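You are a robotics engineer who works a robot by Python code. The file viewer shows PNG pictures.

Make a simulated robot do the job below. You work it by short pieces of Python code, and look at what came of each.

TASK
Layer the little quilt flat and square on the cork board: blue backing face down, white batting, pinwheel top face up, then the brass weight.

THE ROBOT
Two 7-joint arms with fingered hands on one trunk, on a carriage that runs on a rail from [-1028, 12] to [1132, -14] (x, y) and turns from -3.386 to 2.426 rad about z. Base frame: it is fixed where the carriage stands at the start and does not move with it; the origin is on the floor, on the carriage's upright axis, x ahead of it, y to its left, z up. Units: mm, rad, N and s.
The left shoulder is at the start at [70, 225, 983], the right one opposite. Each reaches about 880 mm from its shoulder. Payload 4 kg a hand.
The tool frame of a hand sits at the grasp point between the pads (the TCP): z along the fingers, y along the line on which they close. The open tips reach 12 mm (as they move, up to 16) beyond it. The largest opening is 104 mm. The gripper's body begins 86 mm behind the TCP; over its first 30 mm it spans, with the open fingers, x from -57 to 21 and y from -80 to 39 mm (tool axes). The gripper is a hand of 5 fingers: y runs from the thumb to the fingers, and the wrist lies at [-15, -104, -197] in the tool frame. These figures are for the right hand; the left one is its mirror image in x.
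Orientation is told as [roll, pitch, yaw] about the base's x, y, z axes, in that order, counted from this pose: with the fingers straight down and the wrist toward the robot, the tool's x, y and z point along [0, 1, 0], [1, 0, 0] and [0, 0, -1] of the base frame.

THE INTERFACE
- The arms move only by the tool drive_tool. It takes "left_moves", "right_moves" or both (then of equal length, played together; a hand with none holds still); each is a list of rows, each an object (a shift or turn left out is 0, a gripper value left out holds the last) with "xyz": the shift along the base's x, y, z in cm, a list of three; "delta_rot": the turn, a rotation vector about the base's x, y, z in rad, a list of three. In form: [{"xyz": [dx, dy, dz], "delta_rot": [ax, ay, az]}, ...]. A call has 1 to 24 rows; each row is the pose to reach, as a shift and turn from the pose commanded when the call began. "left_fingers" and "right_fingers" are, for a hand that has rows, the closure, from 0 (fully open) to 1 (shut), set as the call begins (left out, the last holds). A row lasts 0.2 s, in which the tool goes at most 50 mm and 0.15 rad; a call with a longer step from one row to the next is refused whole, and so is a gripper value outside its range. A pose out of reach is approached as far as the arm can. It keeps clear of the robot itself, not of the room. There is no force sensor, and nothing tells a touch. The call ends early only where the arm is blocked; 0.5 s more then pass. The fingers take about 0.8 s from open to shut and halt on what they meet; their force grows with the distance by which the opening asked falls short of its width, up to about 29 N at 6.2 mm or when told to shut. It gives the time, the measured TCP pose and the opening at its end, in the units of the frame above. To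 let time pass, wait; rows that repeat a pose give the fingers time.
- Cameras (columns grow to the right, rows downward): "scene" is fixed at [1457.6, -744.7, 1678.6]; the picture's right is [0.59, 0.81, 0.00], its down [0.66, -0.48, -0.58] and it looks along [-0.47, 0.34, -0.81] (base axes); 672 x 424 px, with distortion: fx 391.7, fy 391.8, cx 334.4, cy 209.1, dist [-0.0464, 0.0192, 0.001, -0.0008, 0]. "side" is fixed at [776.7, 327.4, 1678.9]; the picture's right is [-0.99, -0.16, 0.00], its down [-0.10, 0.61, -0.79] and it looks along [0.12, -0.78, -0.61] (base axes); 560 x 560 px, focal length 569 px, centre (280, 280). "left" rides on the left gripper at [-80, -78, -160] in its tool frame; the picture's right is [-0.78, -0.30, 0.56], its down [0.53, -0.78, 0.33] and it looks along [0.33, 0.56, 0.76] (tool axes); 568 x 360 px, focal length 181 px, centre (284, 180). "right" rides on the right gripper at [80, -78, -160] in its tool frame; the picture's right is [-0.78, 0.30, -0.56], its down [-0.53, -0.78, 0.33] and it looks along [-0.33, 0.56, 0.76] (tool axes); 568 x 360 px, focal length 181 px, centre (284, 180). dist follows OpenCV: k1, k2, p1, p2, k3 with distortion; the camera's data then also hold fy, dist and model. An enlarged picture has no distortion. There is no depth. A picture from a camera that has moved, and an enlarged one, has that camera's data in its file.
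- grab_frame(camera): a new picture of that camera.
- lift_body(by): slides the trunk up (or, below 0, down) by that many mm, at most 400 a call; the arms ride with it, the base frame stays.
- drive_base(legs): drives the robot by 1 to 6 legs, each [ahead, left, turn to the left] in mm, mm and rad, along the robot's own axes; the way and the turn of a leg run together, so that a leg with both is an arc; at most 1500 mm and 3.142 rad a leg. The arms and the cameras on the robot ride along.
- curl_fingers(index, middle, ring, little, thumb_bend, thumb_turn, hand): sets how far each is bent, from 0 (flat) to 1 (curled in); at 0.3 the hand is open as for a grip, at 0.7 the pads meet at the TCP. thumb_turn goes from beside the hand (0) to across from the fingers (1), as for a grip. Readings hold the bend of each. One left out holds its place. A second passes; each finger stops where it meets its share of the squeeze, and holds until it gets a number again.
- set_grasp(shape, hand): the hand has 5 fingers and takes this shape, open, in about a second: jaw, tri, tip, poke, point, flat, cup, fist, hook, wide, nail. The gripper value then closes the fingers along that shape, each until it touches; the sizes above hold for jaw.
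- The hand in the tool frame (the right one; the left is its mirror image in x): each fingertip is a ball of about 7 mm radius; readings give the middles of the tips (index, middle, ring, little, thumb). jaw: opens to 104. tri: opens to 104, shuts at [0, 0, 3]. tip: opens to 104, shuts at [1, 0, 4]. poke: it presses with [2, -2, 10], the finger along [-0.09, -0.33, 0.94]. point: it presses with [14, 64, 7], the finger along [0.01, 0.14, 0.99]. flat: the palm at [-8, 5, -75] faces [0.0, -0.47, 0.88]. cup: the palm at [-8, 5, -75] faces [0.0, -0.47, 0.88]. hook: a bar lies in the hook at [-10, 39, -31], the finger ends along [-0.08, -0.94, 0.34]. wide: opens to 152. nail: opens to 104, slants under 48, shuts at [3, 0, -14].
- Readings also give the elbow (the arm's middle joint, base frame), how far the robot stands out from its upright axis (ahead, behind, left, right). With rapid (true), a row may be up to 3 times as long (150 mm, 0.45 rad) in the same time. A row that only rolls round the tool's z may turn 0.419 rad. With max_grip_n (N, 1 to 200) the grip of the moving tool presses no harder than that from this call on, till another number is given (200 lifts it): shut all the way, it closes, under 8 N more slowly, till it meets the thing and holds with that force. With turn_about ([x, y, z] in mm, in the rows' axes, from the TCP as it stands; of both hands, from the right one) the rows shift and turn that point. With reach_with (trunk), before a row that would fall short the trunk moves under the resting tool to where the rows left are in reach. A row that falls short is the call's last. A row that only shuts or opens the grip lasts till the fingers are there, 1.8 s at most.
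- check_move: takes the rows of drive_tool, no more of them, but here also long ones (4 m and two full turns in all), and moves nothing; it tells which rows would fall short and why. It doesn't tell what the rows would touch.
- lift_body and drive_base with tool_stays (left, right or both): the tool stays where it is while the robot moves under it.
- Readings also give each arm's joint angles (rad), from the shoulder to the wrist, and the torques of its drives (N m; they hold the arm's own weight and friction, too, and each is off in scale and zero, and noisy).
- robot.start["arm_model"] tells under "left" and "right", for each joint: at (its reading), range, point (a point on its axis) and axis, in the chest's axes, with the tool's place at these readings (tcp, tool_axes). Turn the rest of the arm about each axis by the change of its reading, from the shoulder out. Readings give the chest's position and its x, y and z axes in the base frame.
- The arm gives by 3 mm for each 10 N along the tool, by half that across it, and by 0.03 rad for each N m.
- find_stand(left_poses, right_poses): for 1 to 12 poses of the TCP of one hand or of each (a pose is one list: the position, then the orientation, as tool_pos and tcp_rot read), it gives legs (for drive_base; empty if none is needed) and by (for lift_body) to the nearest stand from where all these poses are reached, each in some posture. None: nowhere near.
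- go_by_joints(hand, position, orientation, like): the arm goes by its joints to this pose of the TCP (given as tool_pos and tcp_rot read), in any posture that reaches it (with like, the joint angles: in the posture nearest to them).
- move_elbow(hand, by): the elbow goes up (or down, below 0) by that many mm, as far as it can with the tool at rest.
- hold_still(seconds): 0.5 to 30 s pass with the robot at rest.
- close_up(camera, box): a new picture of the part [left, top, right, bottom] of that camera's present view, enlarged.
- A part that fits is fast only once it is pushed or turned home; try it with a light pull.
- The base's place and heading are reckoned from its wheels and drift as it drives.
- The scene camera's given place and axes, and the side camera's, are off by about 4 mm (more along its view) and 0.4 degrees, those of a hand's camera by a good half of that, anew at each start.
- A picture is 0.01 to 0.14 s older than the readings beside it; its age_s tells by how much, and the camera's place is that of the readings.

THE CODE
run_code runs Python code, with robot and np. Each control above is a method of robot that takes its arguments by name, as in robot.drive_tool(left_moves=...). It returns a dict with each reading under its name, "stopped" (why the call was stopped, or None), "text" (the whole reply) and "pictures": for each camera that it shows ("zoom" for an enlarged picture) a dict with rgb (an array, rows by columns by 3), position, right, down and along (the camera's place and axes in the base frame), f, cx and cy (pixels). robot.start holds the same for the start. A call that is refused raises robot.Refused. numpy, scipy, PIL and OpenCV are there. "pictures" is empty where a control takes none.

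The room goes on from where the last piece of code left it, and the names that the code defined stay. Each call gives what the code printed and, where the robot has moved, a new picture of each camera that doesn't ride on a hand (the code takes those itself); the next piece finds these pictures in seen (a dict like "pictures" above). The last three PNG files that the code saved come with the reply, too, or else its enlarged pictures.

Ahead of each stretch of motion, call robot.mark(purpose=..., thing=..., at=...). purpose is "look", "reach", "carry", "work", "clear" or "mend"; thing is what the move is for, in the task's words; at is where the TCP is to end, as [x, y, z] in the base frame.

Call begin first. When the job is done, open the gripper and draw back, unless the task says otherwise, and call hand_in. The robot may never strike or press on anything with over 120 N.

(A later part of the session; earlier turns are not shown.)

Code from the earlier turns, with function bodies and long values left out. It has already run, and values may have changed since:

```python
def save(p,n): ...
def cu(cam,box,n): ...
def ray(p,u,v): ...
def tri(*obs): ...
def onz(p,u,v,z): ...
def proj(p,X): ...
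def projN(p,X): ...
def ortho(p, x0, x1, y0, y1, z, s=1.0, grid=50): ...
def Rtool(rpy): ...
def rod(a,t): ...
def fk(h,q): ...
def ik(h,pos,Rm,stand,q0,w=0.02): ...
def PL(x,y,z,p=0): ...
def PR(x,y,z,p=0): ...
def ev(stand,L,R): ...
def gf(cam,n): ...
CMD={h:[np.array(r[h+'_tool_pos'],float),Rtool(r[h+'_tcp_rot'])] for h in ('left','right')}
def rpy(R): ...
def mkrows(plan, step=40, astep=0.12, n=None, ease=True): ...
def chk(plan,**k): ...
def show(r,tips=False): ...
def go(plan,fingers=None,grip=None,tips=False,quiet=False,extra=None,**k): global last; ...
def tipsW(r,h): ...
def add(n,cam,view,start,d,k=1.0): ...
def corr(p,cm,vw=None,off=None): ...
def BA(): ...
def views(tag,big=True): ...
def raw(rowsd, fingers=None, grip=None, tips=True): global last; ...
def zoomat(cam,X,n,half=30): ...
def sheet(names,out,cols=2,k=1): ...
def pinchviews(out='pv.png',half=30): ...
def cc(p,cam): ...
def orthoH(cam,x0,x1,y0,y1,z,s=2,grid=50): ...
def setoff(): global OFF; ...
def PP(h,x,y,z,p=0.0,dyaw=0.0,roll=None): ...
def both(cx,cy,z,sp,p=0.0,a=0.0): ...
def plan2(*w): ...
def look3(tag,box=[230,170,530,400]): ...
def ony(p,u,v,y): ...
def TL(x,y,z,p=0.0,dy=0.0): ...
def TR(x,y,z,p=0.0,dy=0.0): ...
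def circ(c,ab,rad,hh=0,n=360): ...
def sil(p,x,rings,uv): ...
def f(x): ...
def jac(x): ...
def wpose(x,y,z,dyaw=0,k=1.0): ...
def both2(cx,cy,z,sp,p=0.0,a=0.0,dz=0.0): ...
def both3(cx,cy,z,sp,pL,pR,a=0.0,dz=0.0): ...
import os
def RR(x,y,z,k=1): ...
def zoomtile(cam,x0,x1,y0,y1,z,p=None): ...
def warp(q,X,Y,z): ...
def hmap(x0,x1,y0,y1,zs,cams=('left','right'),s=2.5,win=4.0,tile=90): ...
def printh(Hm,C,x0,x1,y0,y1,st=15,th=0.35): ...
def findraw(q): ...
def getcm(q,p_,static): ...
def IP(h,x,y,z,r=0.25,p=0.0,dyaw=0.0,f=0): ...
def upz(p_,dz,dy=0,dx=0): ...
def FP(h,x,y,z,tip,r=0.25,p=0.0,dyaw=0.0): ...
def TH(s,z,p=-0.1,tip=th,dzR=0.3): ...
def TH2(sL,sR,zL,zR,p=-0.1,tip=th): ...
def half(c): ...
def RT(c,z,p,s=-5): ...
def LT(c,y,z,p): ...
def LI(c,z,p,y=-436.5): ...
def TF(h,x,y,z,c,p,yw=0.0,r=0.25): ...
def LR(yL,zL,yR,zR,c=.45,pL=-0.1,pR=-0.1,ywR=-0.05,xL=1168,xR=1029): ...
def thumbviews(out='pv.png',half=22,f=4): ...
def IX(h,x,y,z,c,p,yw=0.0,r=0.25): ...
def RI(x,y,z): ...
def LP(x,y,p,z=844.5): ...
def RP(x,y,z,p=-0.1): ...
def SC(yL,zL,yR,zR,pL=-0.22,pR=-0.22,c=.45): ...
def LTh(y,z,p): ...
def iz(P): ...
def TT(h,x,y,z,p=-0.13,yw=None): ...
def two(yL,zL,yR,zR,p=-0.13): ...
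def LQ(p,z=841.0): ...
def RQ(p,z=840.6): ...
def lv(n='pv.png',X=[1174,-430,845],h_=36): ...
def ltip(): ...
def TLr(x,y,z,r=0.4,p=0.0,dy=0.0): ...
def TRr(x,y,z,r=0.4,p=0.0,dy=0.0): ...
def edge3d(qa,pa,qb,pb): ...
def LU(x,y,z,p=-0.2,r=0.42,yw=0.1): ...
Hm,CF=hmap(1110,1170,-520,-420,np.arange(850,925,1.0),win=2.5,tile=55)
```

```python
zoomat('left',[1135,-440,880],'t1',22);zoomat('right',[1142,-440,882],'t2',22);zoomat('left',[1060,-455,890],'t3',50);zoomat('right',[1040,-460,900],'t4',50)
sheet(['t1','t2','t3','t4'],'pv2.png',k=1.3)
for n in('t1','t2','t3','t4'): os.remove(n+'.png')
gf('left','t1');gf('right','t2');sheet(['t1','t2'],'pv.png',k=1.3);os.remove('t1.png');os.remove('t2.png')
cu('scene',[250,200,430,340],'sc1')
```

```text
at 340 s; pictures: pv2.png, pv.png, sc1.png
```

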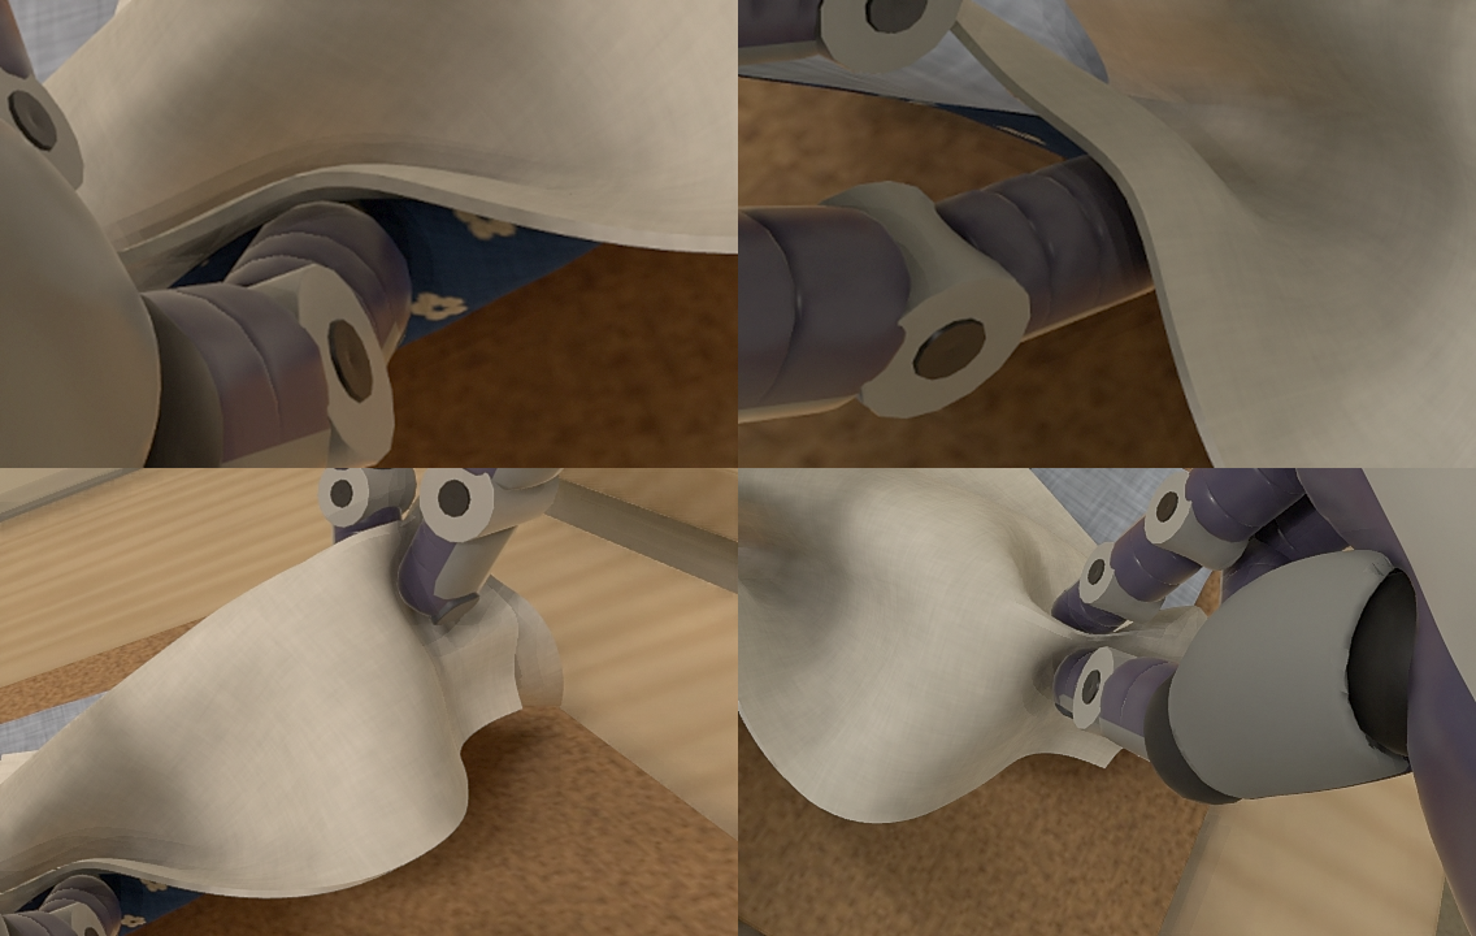

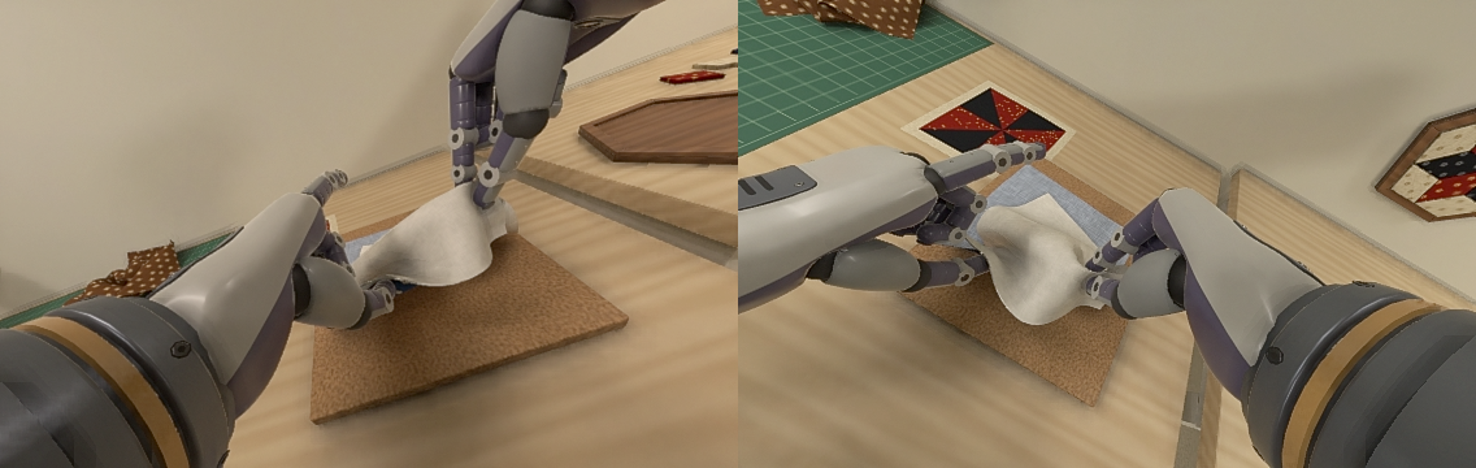

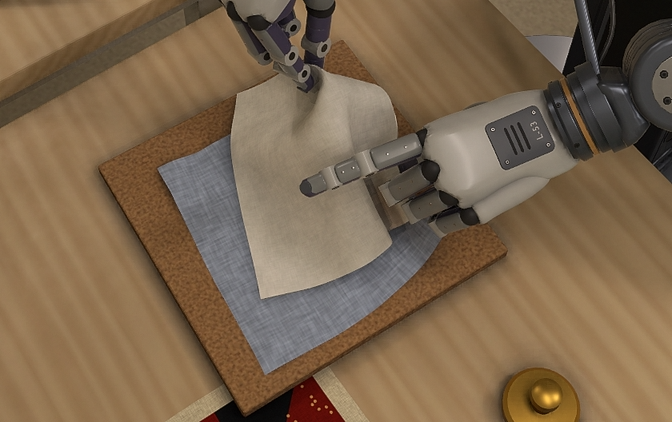

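```python
robot.mark(purpose='mend',thing='blue backing',at=[1028,-436,851])
raw({'left':[LU(1141.5,-432,872,-0.35),LU(1140,-422,859,-0.27),LU(1137,-408,849,-0.22),LU(1136,-393,848,-0.2),LU(1142,-384,858,-0.18),LU(1160,-390,885,-0.12)]},tips=False)
pl={'right':[TRr(1036,-449,890,0.28,0.05,-0.05),TR(1030,-440,864,0.05,-0.05),TR(1028,-437,852,0.02,-0.05)],'left':[TLr(1170,-415,895,0.4,-0.05),TLr(1175,-425,900,0.4,0),TLr(1178,-430,900,0.4,0)]}
go(pl,step=11,tips=True)
zoomat('left',[1030,-437,848],'t1',35);zoomat('right',[1030,-437,848],'t2',35);sheet(['t1','t2'],'pv2.png',k=1.3);os.remove('t1.png');os.remove('t2.png')
sheet([orthoH(c,950,1260,-660,-340,835,2.1,25) for c in('scene','right')],'o.png')
```

```text
left [1164.7 -399.8  886. ] [-0.419, -0.115, -1.591] dev [ 0.9  1.  -0.3] w 94.7 q [ 0.4   0.96 -0.84  2.49  0.43 -1.13  1.27]
right [1046.7 -460.6  924.1] [0.298, -0.005, -1.5] dev [ 0.7  1.4 -0.9] w 0.0 q [ 1.9   0.52 -2.12  2.29 -2.41  1.09 -0.92]
chest [1025.2, -12.5, 1167.6] t 341.8
left [1176.7 -429.4  901.6] [-0.397, -0.004, -1.695] dev [-1.3  0.6  1.6] w 95.4 q [ 0.6   0.96 -0.83  2.35  0.81 -1.14  1.07]
   tool [[-12.5, 96.1, -24.3], [8.7, -3.6, -46.0], [24.5, -7.3, -54.8], [36.3, -8.9, -61.6], [-2.9, -10.9, 3.2]] bend [0.0, 0.93, 0.95, 0.96, 0.68, 0.99]
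   index [1162.7 -524.4  929.2] thumb [1174.2 -418.1  899.7] others z [940.6 942.6 944.3] tau [ 6.88  2.88  7.44  2.76 -0.54  1.17 -0.16]
right [1028.5 -435.7  851.6] [0.252, 0.021, -1.502] dev [ 0.5  1.3 -0.4] w 0.0 q [ 1.73  0.48 -2.22  2.29 -2.61  1.16 -0.83]
   tool [[8.2, 3.8, 5.8], [-9.1, -3.8, -59.4], [-25.2, -3.9, -65.5], [-36.9, -5.6, -71.0], [0.4, -8.6, 3.0]] bend [0.68, 1.0, 1.0, 1.0, 0.7, 1.0]
   index [1038.1 -438.8  847.9] thumb [1029. -427.  849.] others z [906.9 908.8 911.3] tau [10.88 -0.26  4.04  1.18 -0.46  0.36 -0.05]
chest [1025.3, -11.7, 1168.8] t 344.4
at 344 s; pictures: scene, side, pv2.png, o.png
```

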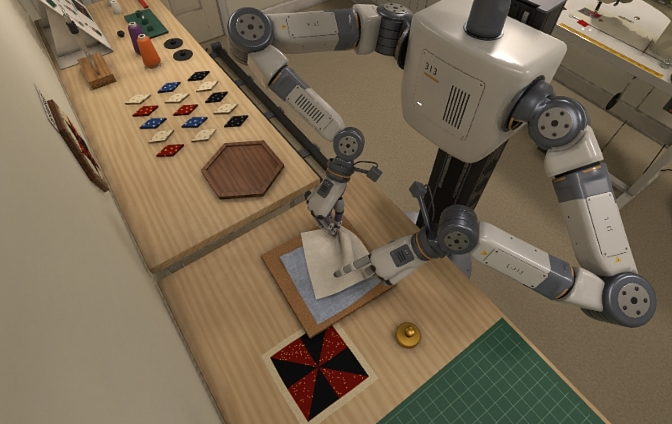

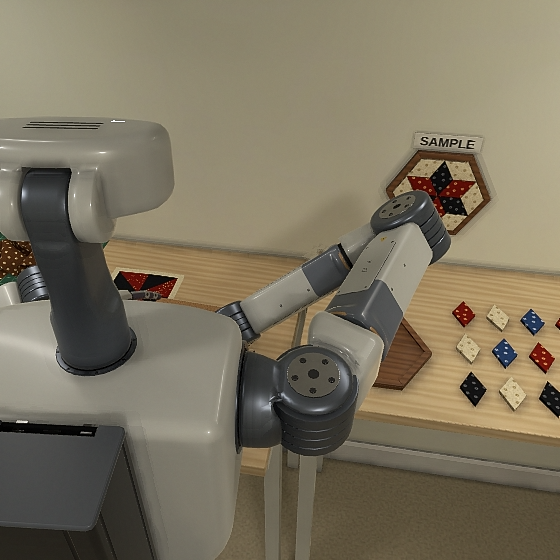

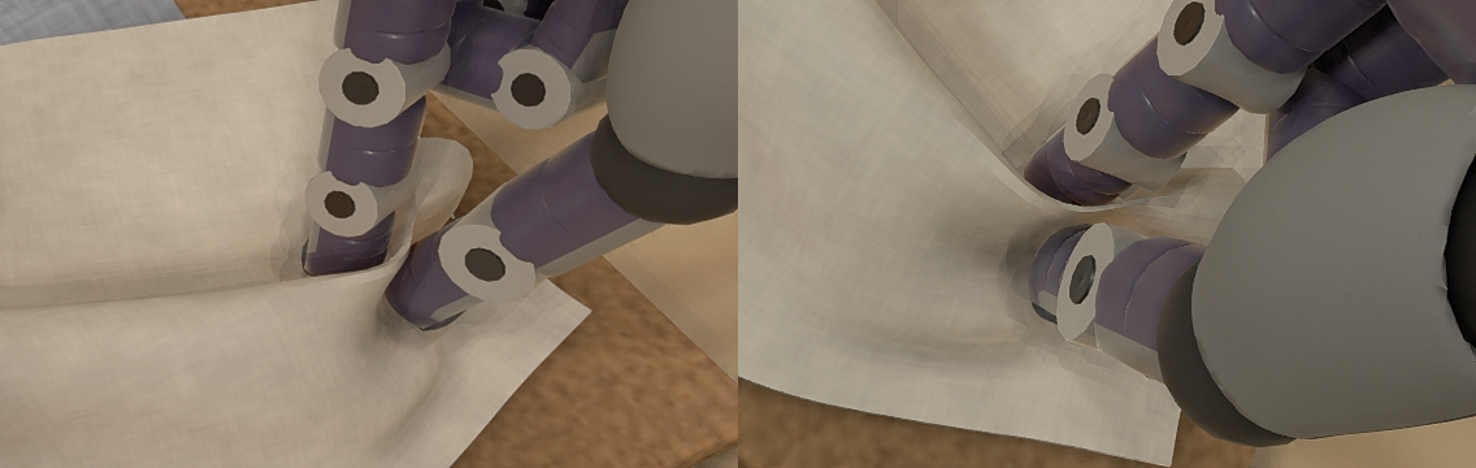

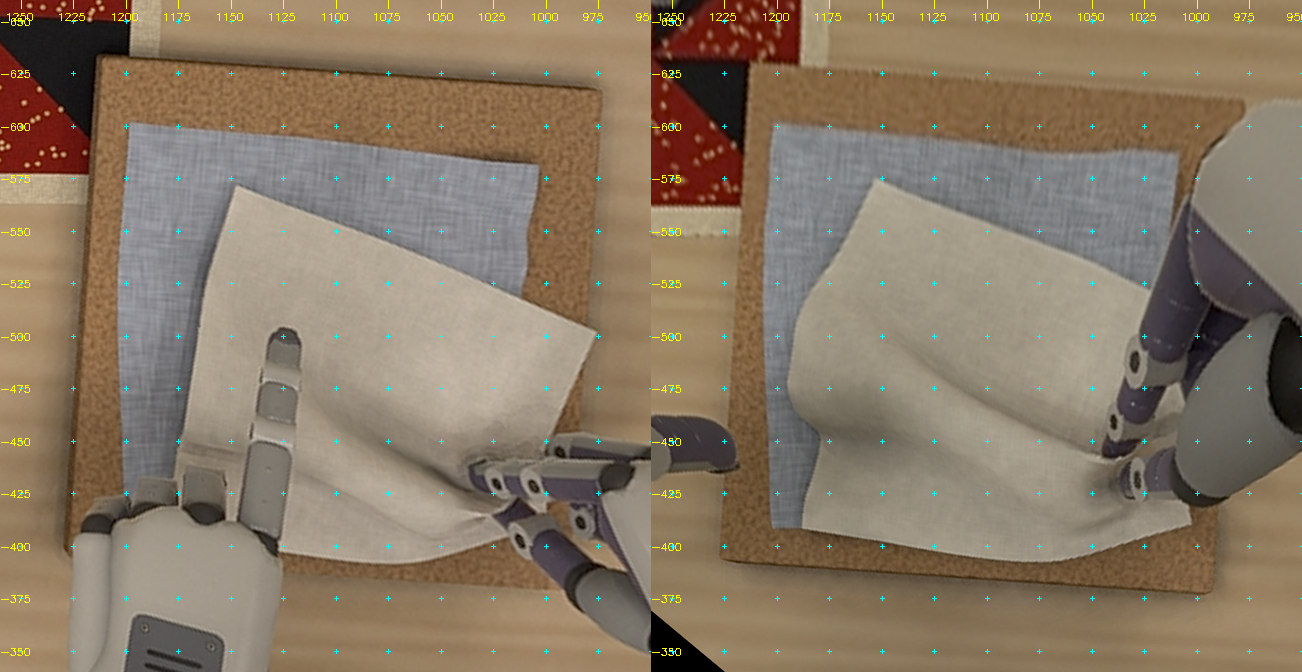

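```python
robot.mark(purpose='mend',thing='white batting',at=[1135,-400,846])
tl=np.array([-3,-11,2.2])
def LV(x,y,z,p=-0.08): return LU(x,y,z,p,0.4,0.03)
sheet([orthoH('right',1040,1220,-450,-370,835,7,10)],'o2.png',cols=1)
pl={'left':[LV(1150,-408,872,-0.04),LV(1133,-404.5,852)]}
go(pl,step=16,quiet=True)
raw({'left':[LV(1132,-404.5,845),LV(1132,-404.5,840.8),LV(1132,-404,840.6),LV(1132,-399,840.6),LV(1132,-394,840.6),LV(1132,-390,840.6),LV(1132,-389.5,840.6),LV(1133,-388,848),LV(1140,-384,862,-0.12)]})
sheet([orthoH(c,950,1260,-660,-340,835,2.1,25) for c in('scene','right')],'o.png')
```

```text
left [1140.5 -395.2  863.4] [-0.399, -0.119, -1.661] dev [-2.4  0.2 -0.5] w 96.0 q [ 0.4   0.9  -0.92  2.45  0.37 -1.1   1.22]
   tool [[-12.5, 96.1, -24.3], [8.7, -3.6, -46.0], [24.5, -7.3, -54.8], [36.3, -8.9, -61.6], [-2.9, -11.9, 2.5]] bend [0.0, 0.93, 0.95, 0.96, 0.67, 0.98]
   index [1130.1 -486.8  901.9] thumb [1137.9 -383.2  860.8] others z [901.7 903.2 904.7] tau [ 5.11  2.8   6.47  4.58 -0.7   1.22 -0.16]
right [1028.4 -435.7  851.5] [0.251, 0.023, -1.503] dev [ 0.4  1.3 -0.5] w 0.0 q [ 1.73  0.48 -2.22  2.3  -2.61  1.16 -0.83]
   tool [[8.2, 3.8, 5.8], [-9.1, -3.8, -59.4], [-25.2, -3.9, -65.5], [-36.9, -5.6, -71.0], [0.4, -8.6, 3.0]] bend [0.68, 1.0, 1.0, 1.0, 0.7, 1.0]
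   index [1038.  -438.8  847.8] thumb [1028.9 -427.   848.9] others z [906.9 908.8 911.2] tau [11.11 -0.94  4.18  0.8  -0.42  0.39 -0.06]
chest [1024.8, -12.0, 1167.7] t 348.5
at 349 s; pictures: scene, side, o2.png, o.png
```

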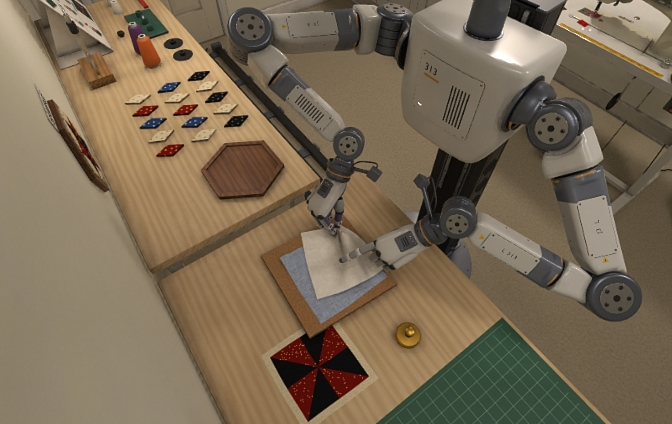

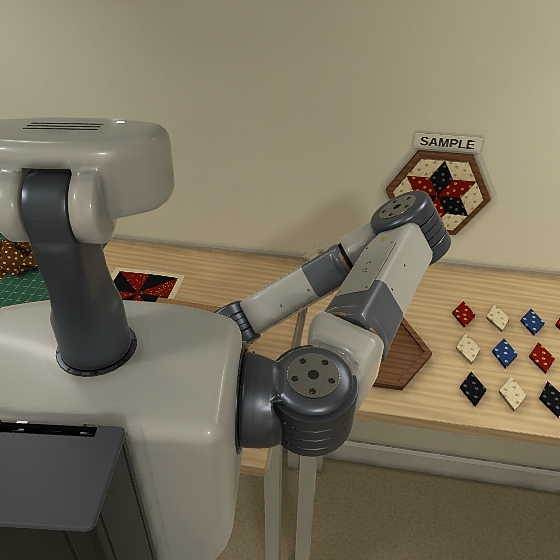

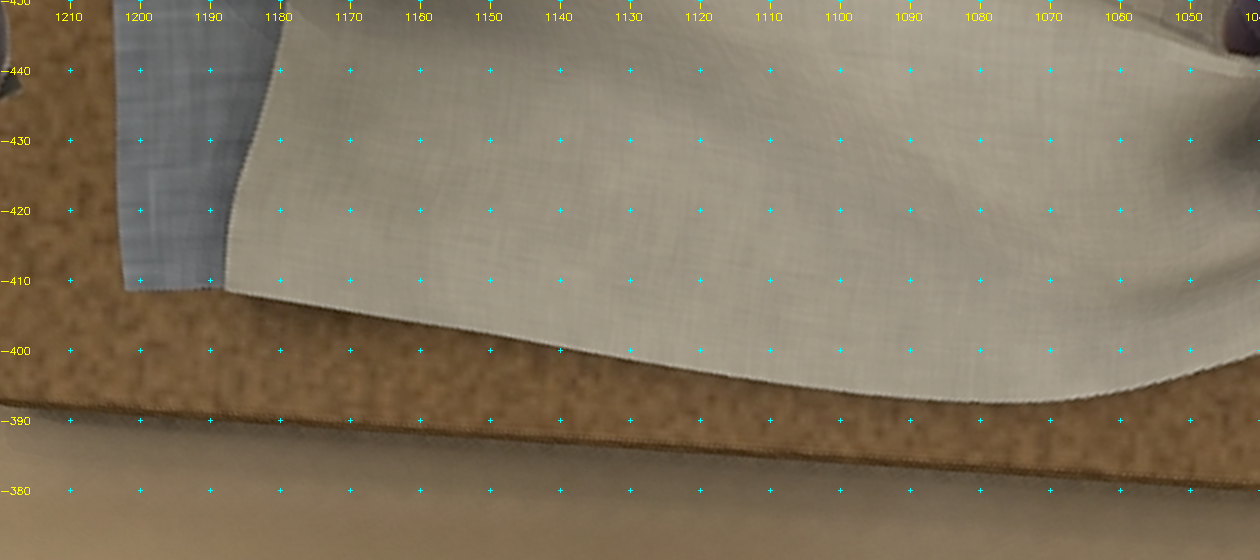

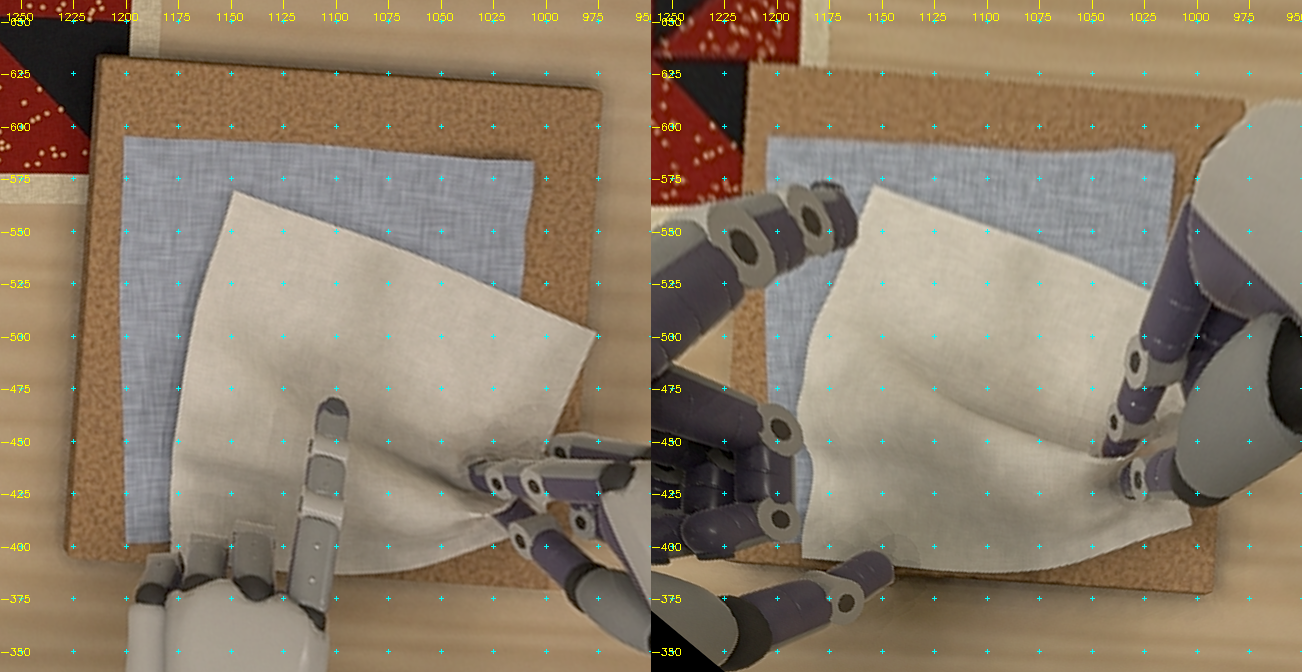

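```python
robot.mark(purpose='mend',thing='white batting',at=[1029,-436,856])
R0=TR(1028,-437,852,0.02,-0.05);R1=TR(1029.5,-435,856,0.0,-0.05)
raw({'right':[R0]*6,'left':[TLr(1150,-398,875,0.4,-0.1),TLr(1160,-405,885,0.4,-0.08)]+[TLr(1165,-410,888,0.4,-0.08)]*4},fingers={'right':0.8})
zoomat('left',[1030,-437,848],'t1',28);zoomat('right',[1030,-437,848],'t2',28);sheet(['t1','t2'],'pv2.png',k=1.3);os.remove('t1.png');os.remove('t2.png')
```

```text
Traceback (most recent call last):
  File "code141", line 3, in <module>
    raw({'right':[R0]*6,'left':[TLr(1150,-398,875,0.4,-0.1),TLr(1160,-405,885,0.4,-0.08)]+[TLr(1165,-410,888,0.4,-0.08)]*4},fingers={'right':0.8})
    ~~~^^^^^^^^^^^^^^^^^^^^^^^^^^^^^^^^^^^^^^^^^^^^^^^^^^^^^^^^^^^^^^^^^^^^^^^^^^^^^^^^^^^^^^^^^^^^^^^^^^^^^^^^^^^^^^^^^^^^^^^^^^^^^^^^^^^^^^^^^^^
  File "code23", line 8, in raw
    a[h+'_moves']=[{'xyz':[float(x) for x in (np.array(q[:3])-p0)/10],'delta_rot':[float(x) for x in Rot.from_matrix(Rtool(q[3:])@Rm.T).as_rotvec()]} for q in w]
                                                                                                                     ~~~~~^^^^^^^
  File "code11", line 5, in Rtool
    def Rtool(rpy): return Rot.from_euler('xyz',rpy).as_matrix()@R0
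                           ~~~~~~~~~~~~~~~~~~~~~~~~~~~~~~~~~~~~~^~~
ValueError: matmul: Input operand 1 has a mismatch in its core dimension 0, with gufunc signature (n?,k),(k,m?)->(n?,m?) (size 6 is different from 3)
at 349 s; pictures: none, as the robot has not moved
```

```python
R0=np.array([[0,1,0],[1,0,0],[0,0,-1.]])
assert np.allclose(Rtool(TR(1028,-437,852,0.02,-0.05)[3:]),CMD['right'][1],atol=1e-6)
Ra_=TR(1028,-437,852,0.02,-0.05)
raw({'right':[Ra_]*6,'left':[TLr(1150,-398,875,0.4,-0.1),TLr(1160,-405,885,0.4,-0.08)]+[TLr(1165,-410,888,0.4,-0.08)]*4},fingers={'right':0.8})
zoomat('left',[1030,-437,848],'t1',28);zoomat('right',[1030,-437,848],'t2',28);sheet(['t1','t2'],'pv2.png',k=1.3);os.remove('t1.png');os.remove('t2.png')
```

```text
left [1165.6 -409.8  888.6] [-0.4, -0.081, -1.694] dev [0.6 0.2 0.6] w 97.0 q [ 0.5   0.98 -0.86  2.43  0.61 -1.08  1.15]
   tool [[-12.5, 96.1, -24.3], [8.7, -3.6, -46.0], [24.5, -7.3, -54.8], [36.3, -8.9, -61.6], [-2.6, -11.6, 4.0]] bend [0.0, 0.93, 0.95, 0.96, 0.68, 0.99]
   index [1152.1 -502.4  923.5] thumb [1163.1 -398.1  885. ] others z [927.2 928.8 930.3] tau [ 5.79  3.29  7.07  3.43 -0.65  1.18 -0.21]
right [1028.9 -435.3  850.3] [0.251, 0.023, -1.503] dev [ 0.9  1.7 -1.7] w 22.9 q [ 1.73  0.48 -2.22  2.29 -2.61  1.16 -0.83]
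   tool [[-0.1, 16.7, 3.4], [-9.2, -3.2, -47.4], [-24.8, -6.5, -55.9], [-36.8, -8.1, -61.9], [0.1, -18.8, 2.8]] bend [0.62, 0.93, 0.95, 0.96, 0.61, 1.0]
   index [1030.8 -451.8  846.6] thumb [1028.4 -416.4  848. ] others z [894.  898.4 901.3] tau [12.17 -0.32  4.76  0.79 -0.72  0.39 -0.01]
chest [1024.8, -12.1, 1167.7] t 350.2
at 350 s; pictures: scene, side, pv2.png
```

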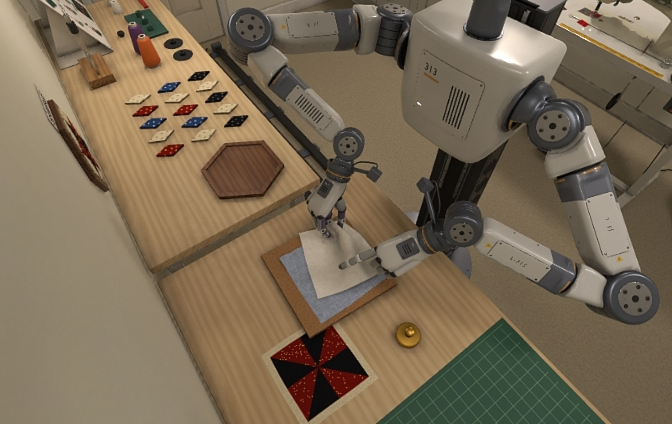

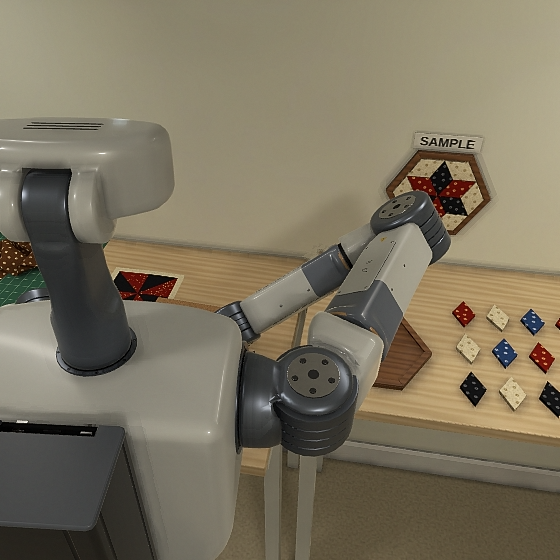

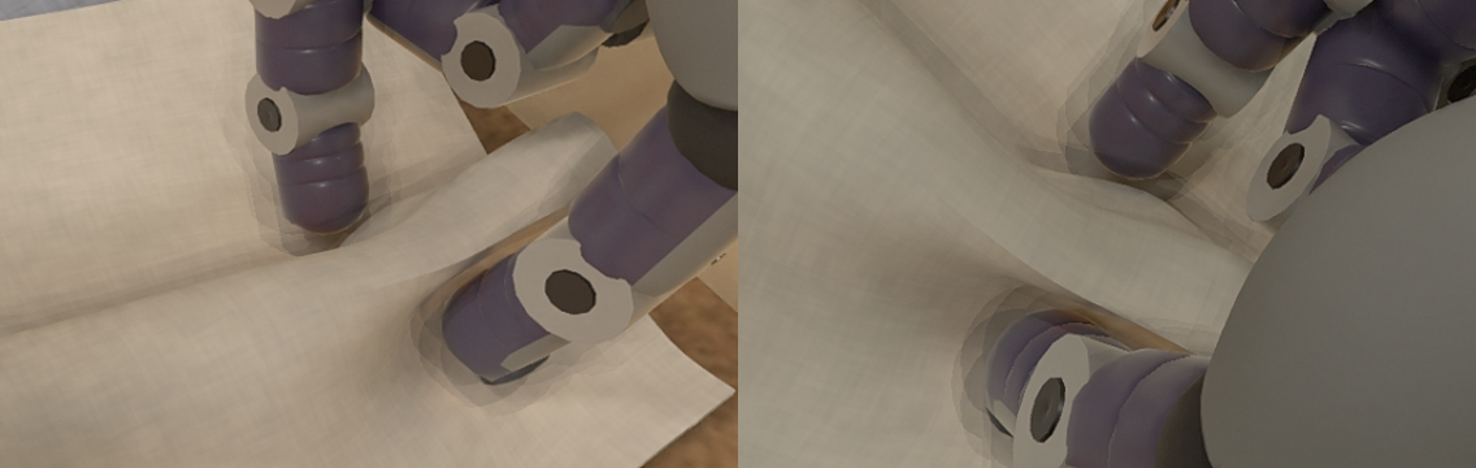

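```python
Hm,CF=hmap(1005,1095,-465,-405,np.arange(830,880,0.5),win=1.8,tile=45)
printh(Hm,CF,1005,1095,-465,-405,4,th=0.45)
```

```text
1090 1086 1082 1078 1074 1070 1066 1062 1058 1054 1050 1046 1042 1038 1034 1030 1026 1022 1018 1014 1010 1006
-460 25.0 23.0 23.5 30.0    .    . 45.5 46.0    . 48.5 17.5 38.0 14.5 19.0 19.0 40.0 38.0 37.0 44.5  5.0 49.5 35.5
-456 27.5 19.0 27.0 49.0 20.5 21.0 26.5    . 21.0 47.0 34.5 15.5 15.0 15.0 18.0 41.5 38.5 35.0 45.0 11.5  8.5    .
-452 27.5 39.5 24.0 23.0 23.0    . 25.0 23.5 27.0 32.5 22.0 17.5 16.5 15.5 15.5  5.0 21.5 24.5 45.0 15.0 29.5 28.0
-448  8.5 29.5 28.5 27.0 26.5 32.0 25.5 31.5 29.0    . 24.5 25.5    . 17.0 16.5 13.0  0.0 45.0 44.5 22.5 28.5 43.0
-444 35.5 33.5 32.0 31.0 32.0 31.5 29.5 39.5 31.5  7.0    . 26.5    . 39.0 21.0  7.5  7.5 41.5 28.0 30.0 45.0 31.5
-440 37.5 36.0 34.5 34.5 35.0 35.0 34.5 34.0 32.5  0.0    .    .  2.0 38.5 12.5 14.0 11.5 37.0 32.5    .  2.0 34.5
-436 39.0 39.0 36.0 37.0 36.5 36.5 37.5 37.5 36.0 37.0 11.5    .  4.0  2.5 21.0  5.5 42.5 39.5 26.5 11.0 10.0 38.5
-432 44.0    . 36.0 36.0 38.5 38.0 38.0 39.0 40.5  4.5  5.0 11.0  8.0 16.5 12.0    .    . 30.5  0.0 20.0 48.5 43.0
-428    .    . 38.5 37.5    . 42.5 41.0 37.5 43.5 49.5 26.0 24.5 27.5 32.5 25.0  0.0 37.0 28.0 29.5  4.5 49.5 47.5
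-424 28.5 16.0    . 40.0 41.5 37.5 23.5 47.5 45.0 27.5 27.0 28.5 37.0 35.5  2.5 12.0 38.5 36.5 35.5  7.0    . 11.0
-420    .    . 19.5 47.5 45.5 36.0    . 36.5 35.0 29.0 43.5 42.5 42.5 44.5 43.0 44.5 44.0 42.5  8.5  7.5  5.5  4.5
-416 42.0    .    .    .  1.5 48.0 48.0  8.5 35.0 49.5 46.5 49.0 49.5 49.5 49.5 48.5 49.5 43.0  9.5  8.0    .    .
-412    .    .    .    .    . 40.0 49.5  8.0 49.5 47.5 29.0 29.0 28.5 37.5 35.5 35.0 30.0 29.0 28.5 27.0 25.0  1.0
-408    .    . 12.5 18.5 28.5 19.5 19.0 20.0 49.5 49.5 40.5 18.5 16.0 36.0 34.5 46.5 46.0 31.5 45.5 28.0    .    .
at 350 s; pictures: 1169_zoom.png, 1170_zoom.png, 1171_zoom.png
```

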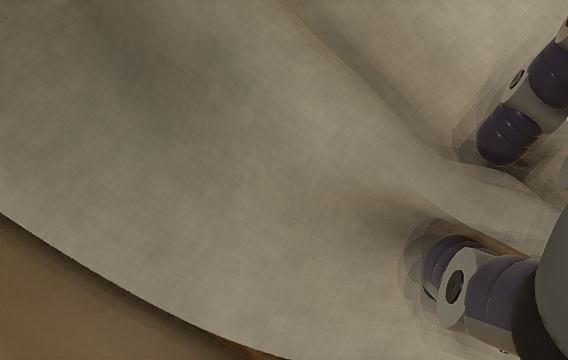

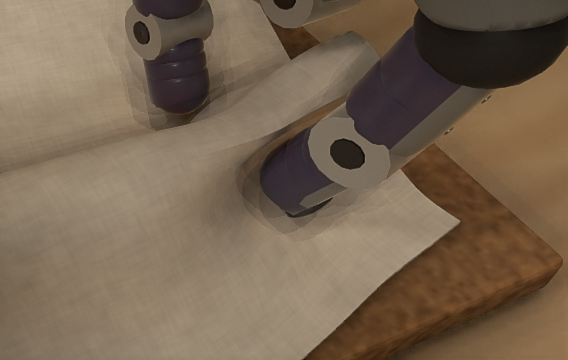

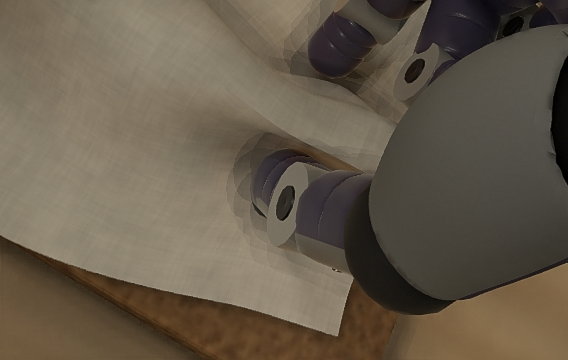

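```python
Rb_=TR(1028,-435.5,857,0.0,-0.05)
raw({'right':[Rb_]},tips=False)
raw({'right':[Rb_]*7},fingers={'right':1.0},grip=10)
go({'right':[TR(1030,-438,868,0,-0.05),TRr(1036,-446,895,0.28,0,-0.05)]},step=9,tips=True)
zoomat('left',[1050,-440,860],'t1',55);zoomat('right',[1040,-440,870],'t2',55);sheet(['t1','t2'],'pv2.png',k=1.3);os.remove('t1.png');os.remove('t2.png')
sheet([orthoH(c,950,1260,-660,-340,835,2.1,25) for c in('scene','right')],'o.png')
```

```text
left [1165.6 -409.5  888.5] [-0.4, -0.081, -1.694] dev [0.6 0.5 0.5] w 97.0 q [ 0.5   0.98 -0.86  2.43  0.61 -1.08  1.15]
right [1027.6 -435.6  855.1] [0.254, -0.002, -1.504] dev [-0.4 -0.1 -1.9] w 22.9 q [ 1.73  0.48 -2.22  2.32 -2.63  1.19 -0.82]
chest [1024.8, -12.0, 1167.7] t 350.8
left [1165.5 -409.7  888.4] [-0.4, -0.081, -1.694] dev [0.5 0.3 0.4] w 97.0 q [ 0.5   0.98 -0.86  2.43  0.61 -1.08  1.15]
   tool [[-12.5, 96.1, -24.3], [8.7, -3.6, -46.0], [24.5, -7.3, -54.8], [36.3, -8.9, -61.6], [-2.6, -11.6, 4.0]] bend [0.0, 0.93, 0.95, 0.96, 0.68, 0.99]
   index [1152.  -502.3  923.3] thumb [1163.  -398.   884.8] others z [927.  928.6 930.1] tau [ 6.11  2.84  7.23  3.26 -0.54  1.17 -0.21]
right [1027.5 -436.   855. ] [0.252, -0.003, -1.505] dev [-0.5 -0.5 -2. ] w 0.0 q [ 1.73  0.48 -2.22  2.32 -2.63  1.19 -0.82]
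   tool [[1.2, 5.4, 4.4], [-9.2, -3.7, -55.8], [-25.0, -5.7, -62.5], [-35.4, -7.9, -67.8], [0.0, -9.5, 4.6]] bend [0.67, 0.99, 1.0, 1.0, 0.7, 1.0]
   index [1030.1 -441.3  851.1] thumb [1028.  -426.5  850.5] others z [906.7 909.3 911.8] tau [11.82 -0.49  4.7   0.98 -0.71  0.41 -0.01]
chest [1024.8, -12.1, 1167.7] t 353.2
left [1165.5 -409.6  888.4] [-0.4, -0.081, -1.694] dev [0.5 0.4 0.4] w 97.0 q [ 0.5   0.98 -0.86  2.43  0.61 -1.08  1.15]
   tool [[-12.5, 96.1, -24.3], [8.7, -3.6, -46.0], [24.5, -7.3, -54.8], [36.3, -8.9, -61.6], [-2.6, -11.6, 4.0]] bend [0.0, 0.93, 0.95, 0.96, 0.68, 0.99]
   index [1152.  -502.2  923.3] thumb [1163.  -397.9  884.8] others z [927.  928.6 930.1] tau [ 6.24  2.73  7.12  3.32 -0.56  1.15 -0.23]
right [1036.5 -446.3  893.1] [0.277, 0.0, -1.504] dev [ 0.5 -0.3 -1.9] w 0.0 q [ 1.83  0.5  -2.17  2.32 -2.51  1.14 -0.86]
   tool [[1.2, 5.4, 4.4], [-9.2, -2.5, -60.0], [-25.0, -4.4, -64.9], [-37.1, -5.3, -70.6], [0.0, -9.5, 4.6]] bend [0.67, 1.0, 1.0, 1.0, 0.7, 1.0]
   index [1039.2 -451.5  889.2] thumb [1037.1 -436.7  888.7] others z [948.3 948.7 950.9] tau [11.85 -0.07  4.85  0.23 -0.71  0.33 -0.01]
chest [1024.7, -12.1, 1168.2] t 354.8
at 355 s; pictures: scene, side, pv2.png, o.png
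```

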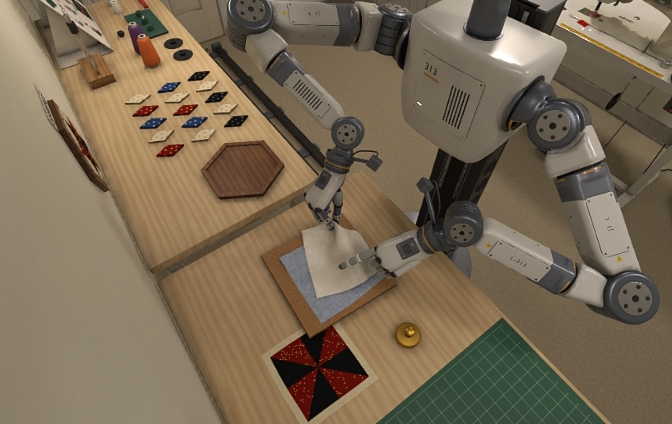

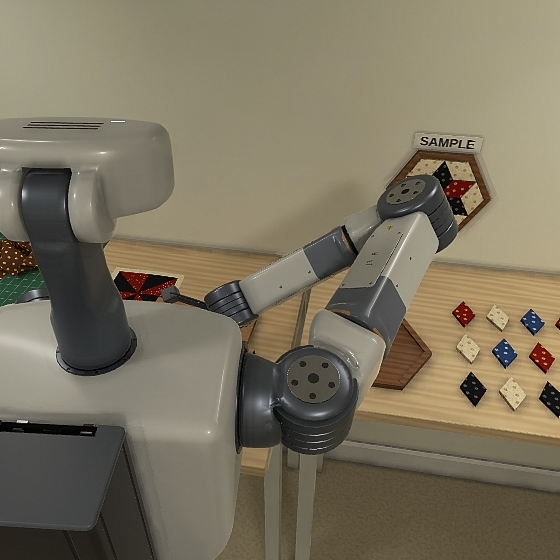

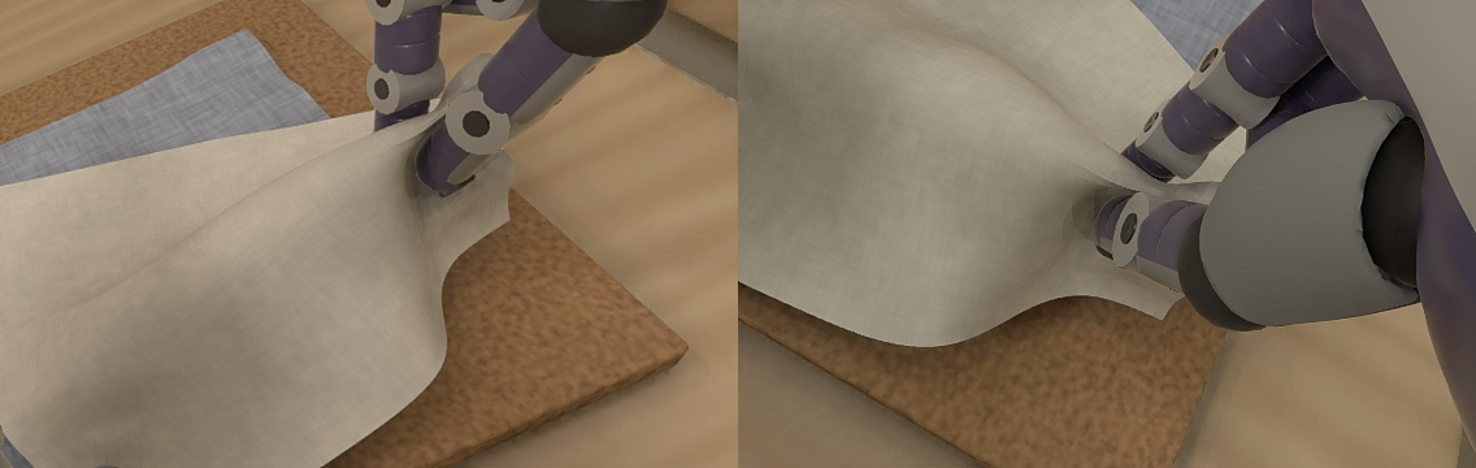

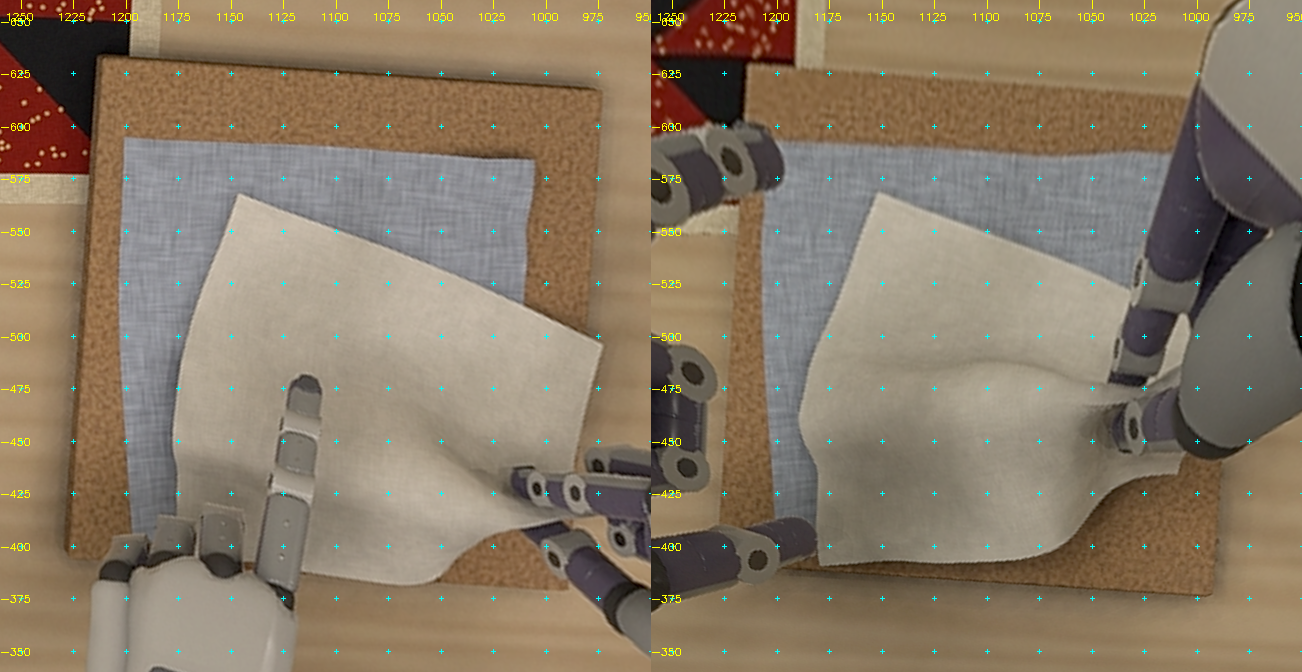

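```python
robot.mark(purpose='mend',thing='white batting',at=[1130,-390,850])
go({'right':[TRr(1046,-456,922,0.3,0.1,-0.05)],'left':[LU(1150,-382,872,-0.18)]},step=10,tips=True)
zoomat('right',[1120,-410,860],'t1',60);zoomat('left',[1115,-410,860],'t2',70);sheet(['t1','t2'],'pv2.png',k=1.3);os.remove('t1.png');os.remove('t2.png')
Hm,CF=hmap(1070,1190,-440,-380,np.arange(828,925,1.0),win=2.5,tile=60)
printh(Hm,CF,1070,1190,-440,-380,6,th=0.4)
sheet([orthoH(c,950,1260,-660,-340,835,2.1,25) for c in('scene','right')],'o.png')
```

```text
left [1154.1 -392.6  875. ] [-0.42, -0.183, -1.592] dev [0.4 0.5 0.6] w 97.0 q [ 0.32  0.95 -0.87  2.5   0.25 -1.08  1.3 ]
   tool [[-12.5, 96.1, -24.3], [8.7, -3.6, -46.0], [24.5, -7.3, -54.8], [36.3, -8.9, -61.6], [-2.6, -11.6, 4.0]] bend [0.0, 0.93, 0.95, 0.96, 0.68, 0.99]
   index [1150.7 -482.1  919.3] thumb [1150.3 -381.6  870.3] others z [912.2 913.  914.1] tau [ 5.18  2.24  6.27  4.11 -0.61  1.11 -0.26]
right [1046.7 -454.8  920.9] [0.305, 0.096, -1.499] dev [ 0.7  1.2 -1.1] w 0.0 q [ 1.91  0.52 -2.12  2.26 -2.28  1.01 -0.99]
   tool [[1.2, 5.4, 4.4], [-9.2, -2.5, -60.0], [-25.0, -4.4, -64.9], [-37.1, -5.3, -70.6], [0.0, -9.5, 4.6]] bend [0.67, 1.0, 1.0, 1.0, 0.7, 1.0]
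   index [1049.5 -459.6  916.6] thumb [1047.4 -444.8  917.4] others z [975.4 975.5 977.3] tau [12.46  0.02  5.   -0.89 -0.59  0.11 -0.06]
chest [1024.9, -12.1, 1168.2] t 356.3
     1185 1179 1173 1167 1161 1155 1149 1143 1137 1131 1125 1119 1113 1107 1101 1095 1089 1083 1077 1071
-435    . 51.0  1.0  2.0  6.0 66.0 66.0 59.0 53.0 24.0 43.0 45.0 72.0 62.0    .    . 40.0    .  8.0 42.0
-429 38.0 38.0  4.0  3.0 10.0 66.0 67.0 61.0    . 25.0 25.0 41.0 75.0 65.0 64.0    .    .    . 13.0    .
-423 50.0 33.0 54.0  4.0 10.0 16.0 19.0 24.0 27.0    . 34.0 41.0 78.0 21.0 69.0    .    .    . 15.0 -2.0
-417 51.0 69.0 53.0  5.0 88.0    . 19.0 23.0 27.0 64.0 87.0 38.0 41.0 47.0 72.0 74.0    .    . 59.0 32.0
-411 44.0 71.0 51.0 68.0  6.0 20.0 37.0 27.0 28.0 76.0 33.0 37.0 40.0 87.0 64.0 73.0 73.0    . 66.0 55.0
-405    . 83.0 52.0  8.0  8.0    . 39.0 19.0 21.0 23.0 26.0 71.0 88.0    . 45.0 80.0 57.0 61.0 65.0 64.0
-399 45.0 87.0 -2.0 -2.0 24.0 13.0 39.0 57.0 20.0 23.0 28.0 32.0 36.0 40.0 45.0 50.0 56.0 61.0 64.0 66.0
-393 68.0 70.0 90.0 87.0 78.0    . 53.0 55.0 56.0 23.0 27.0 31.0 35.0 39.0 43.0 49.0 55.0 60.0 63.0 66.0
-387    . 71.0 73.0 88.0 79.0 -2.0 85.0 89.0 38.0 41.0 44.0  0.0  0.0 55.0  2.0  2.0 -2.0  2.0  2.0  2.0
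-381 74.0 33.0    .  4.0 62.0 81.0 73.0 16.0 17.0 57.0 44.0 64.0 68.0 73.0 78.0 83.0 68.0 94.0  1.0 89.0
at 356 s; pictures: scene, side, pv2.png, o.png
```

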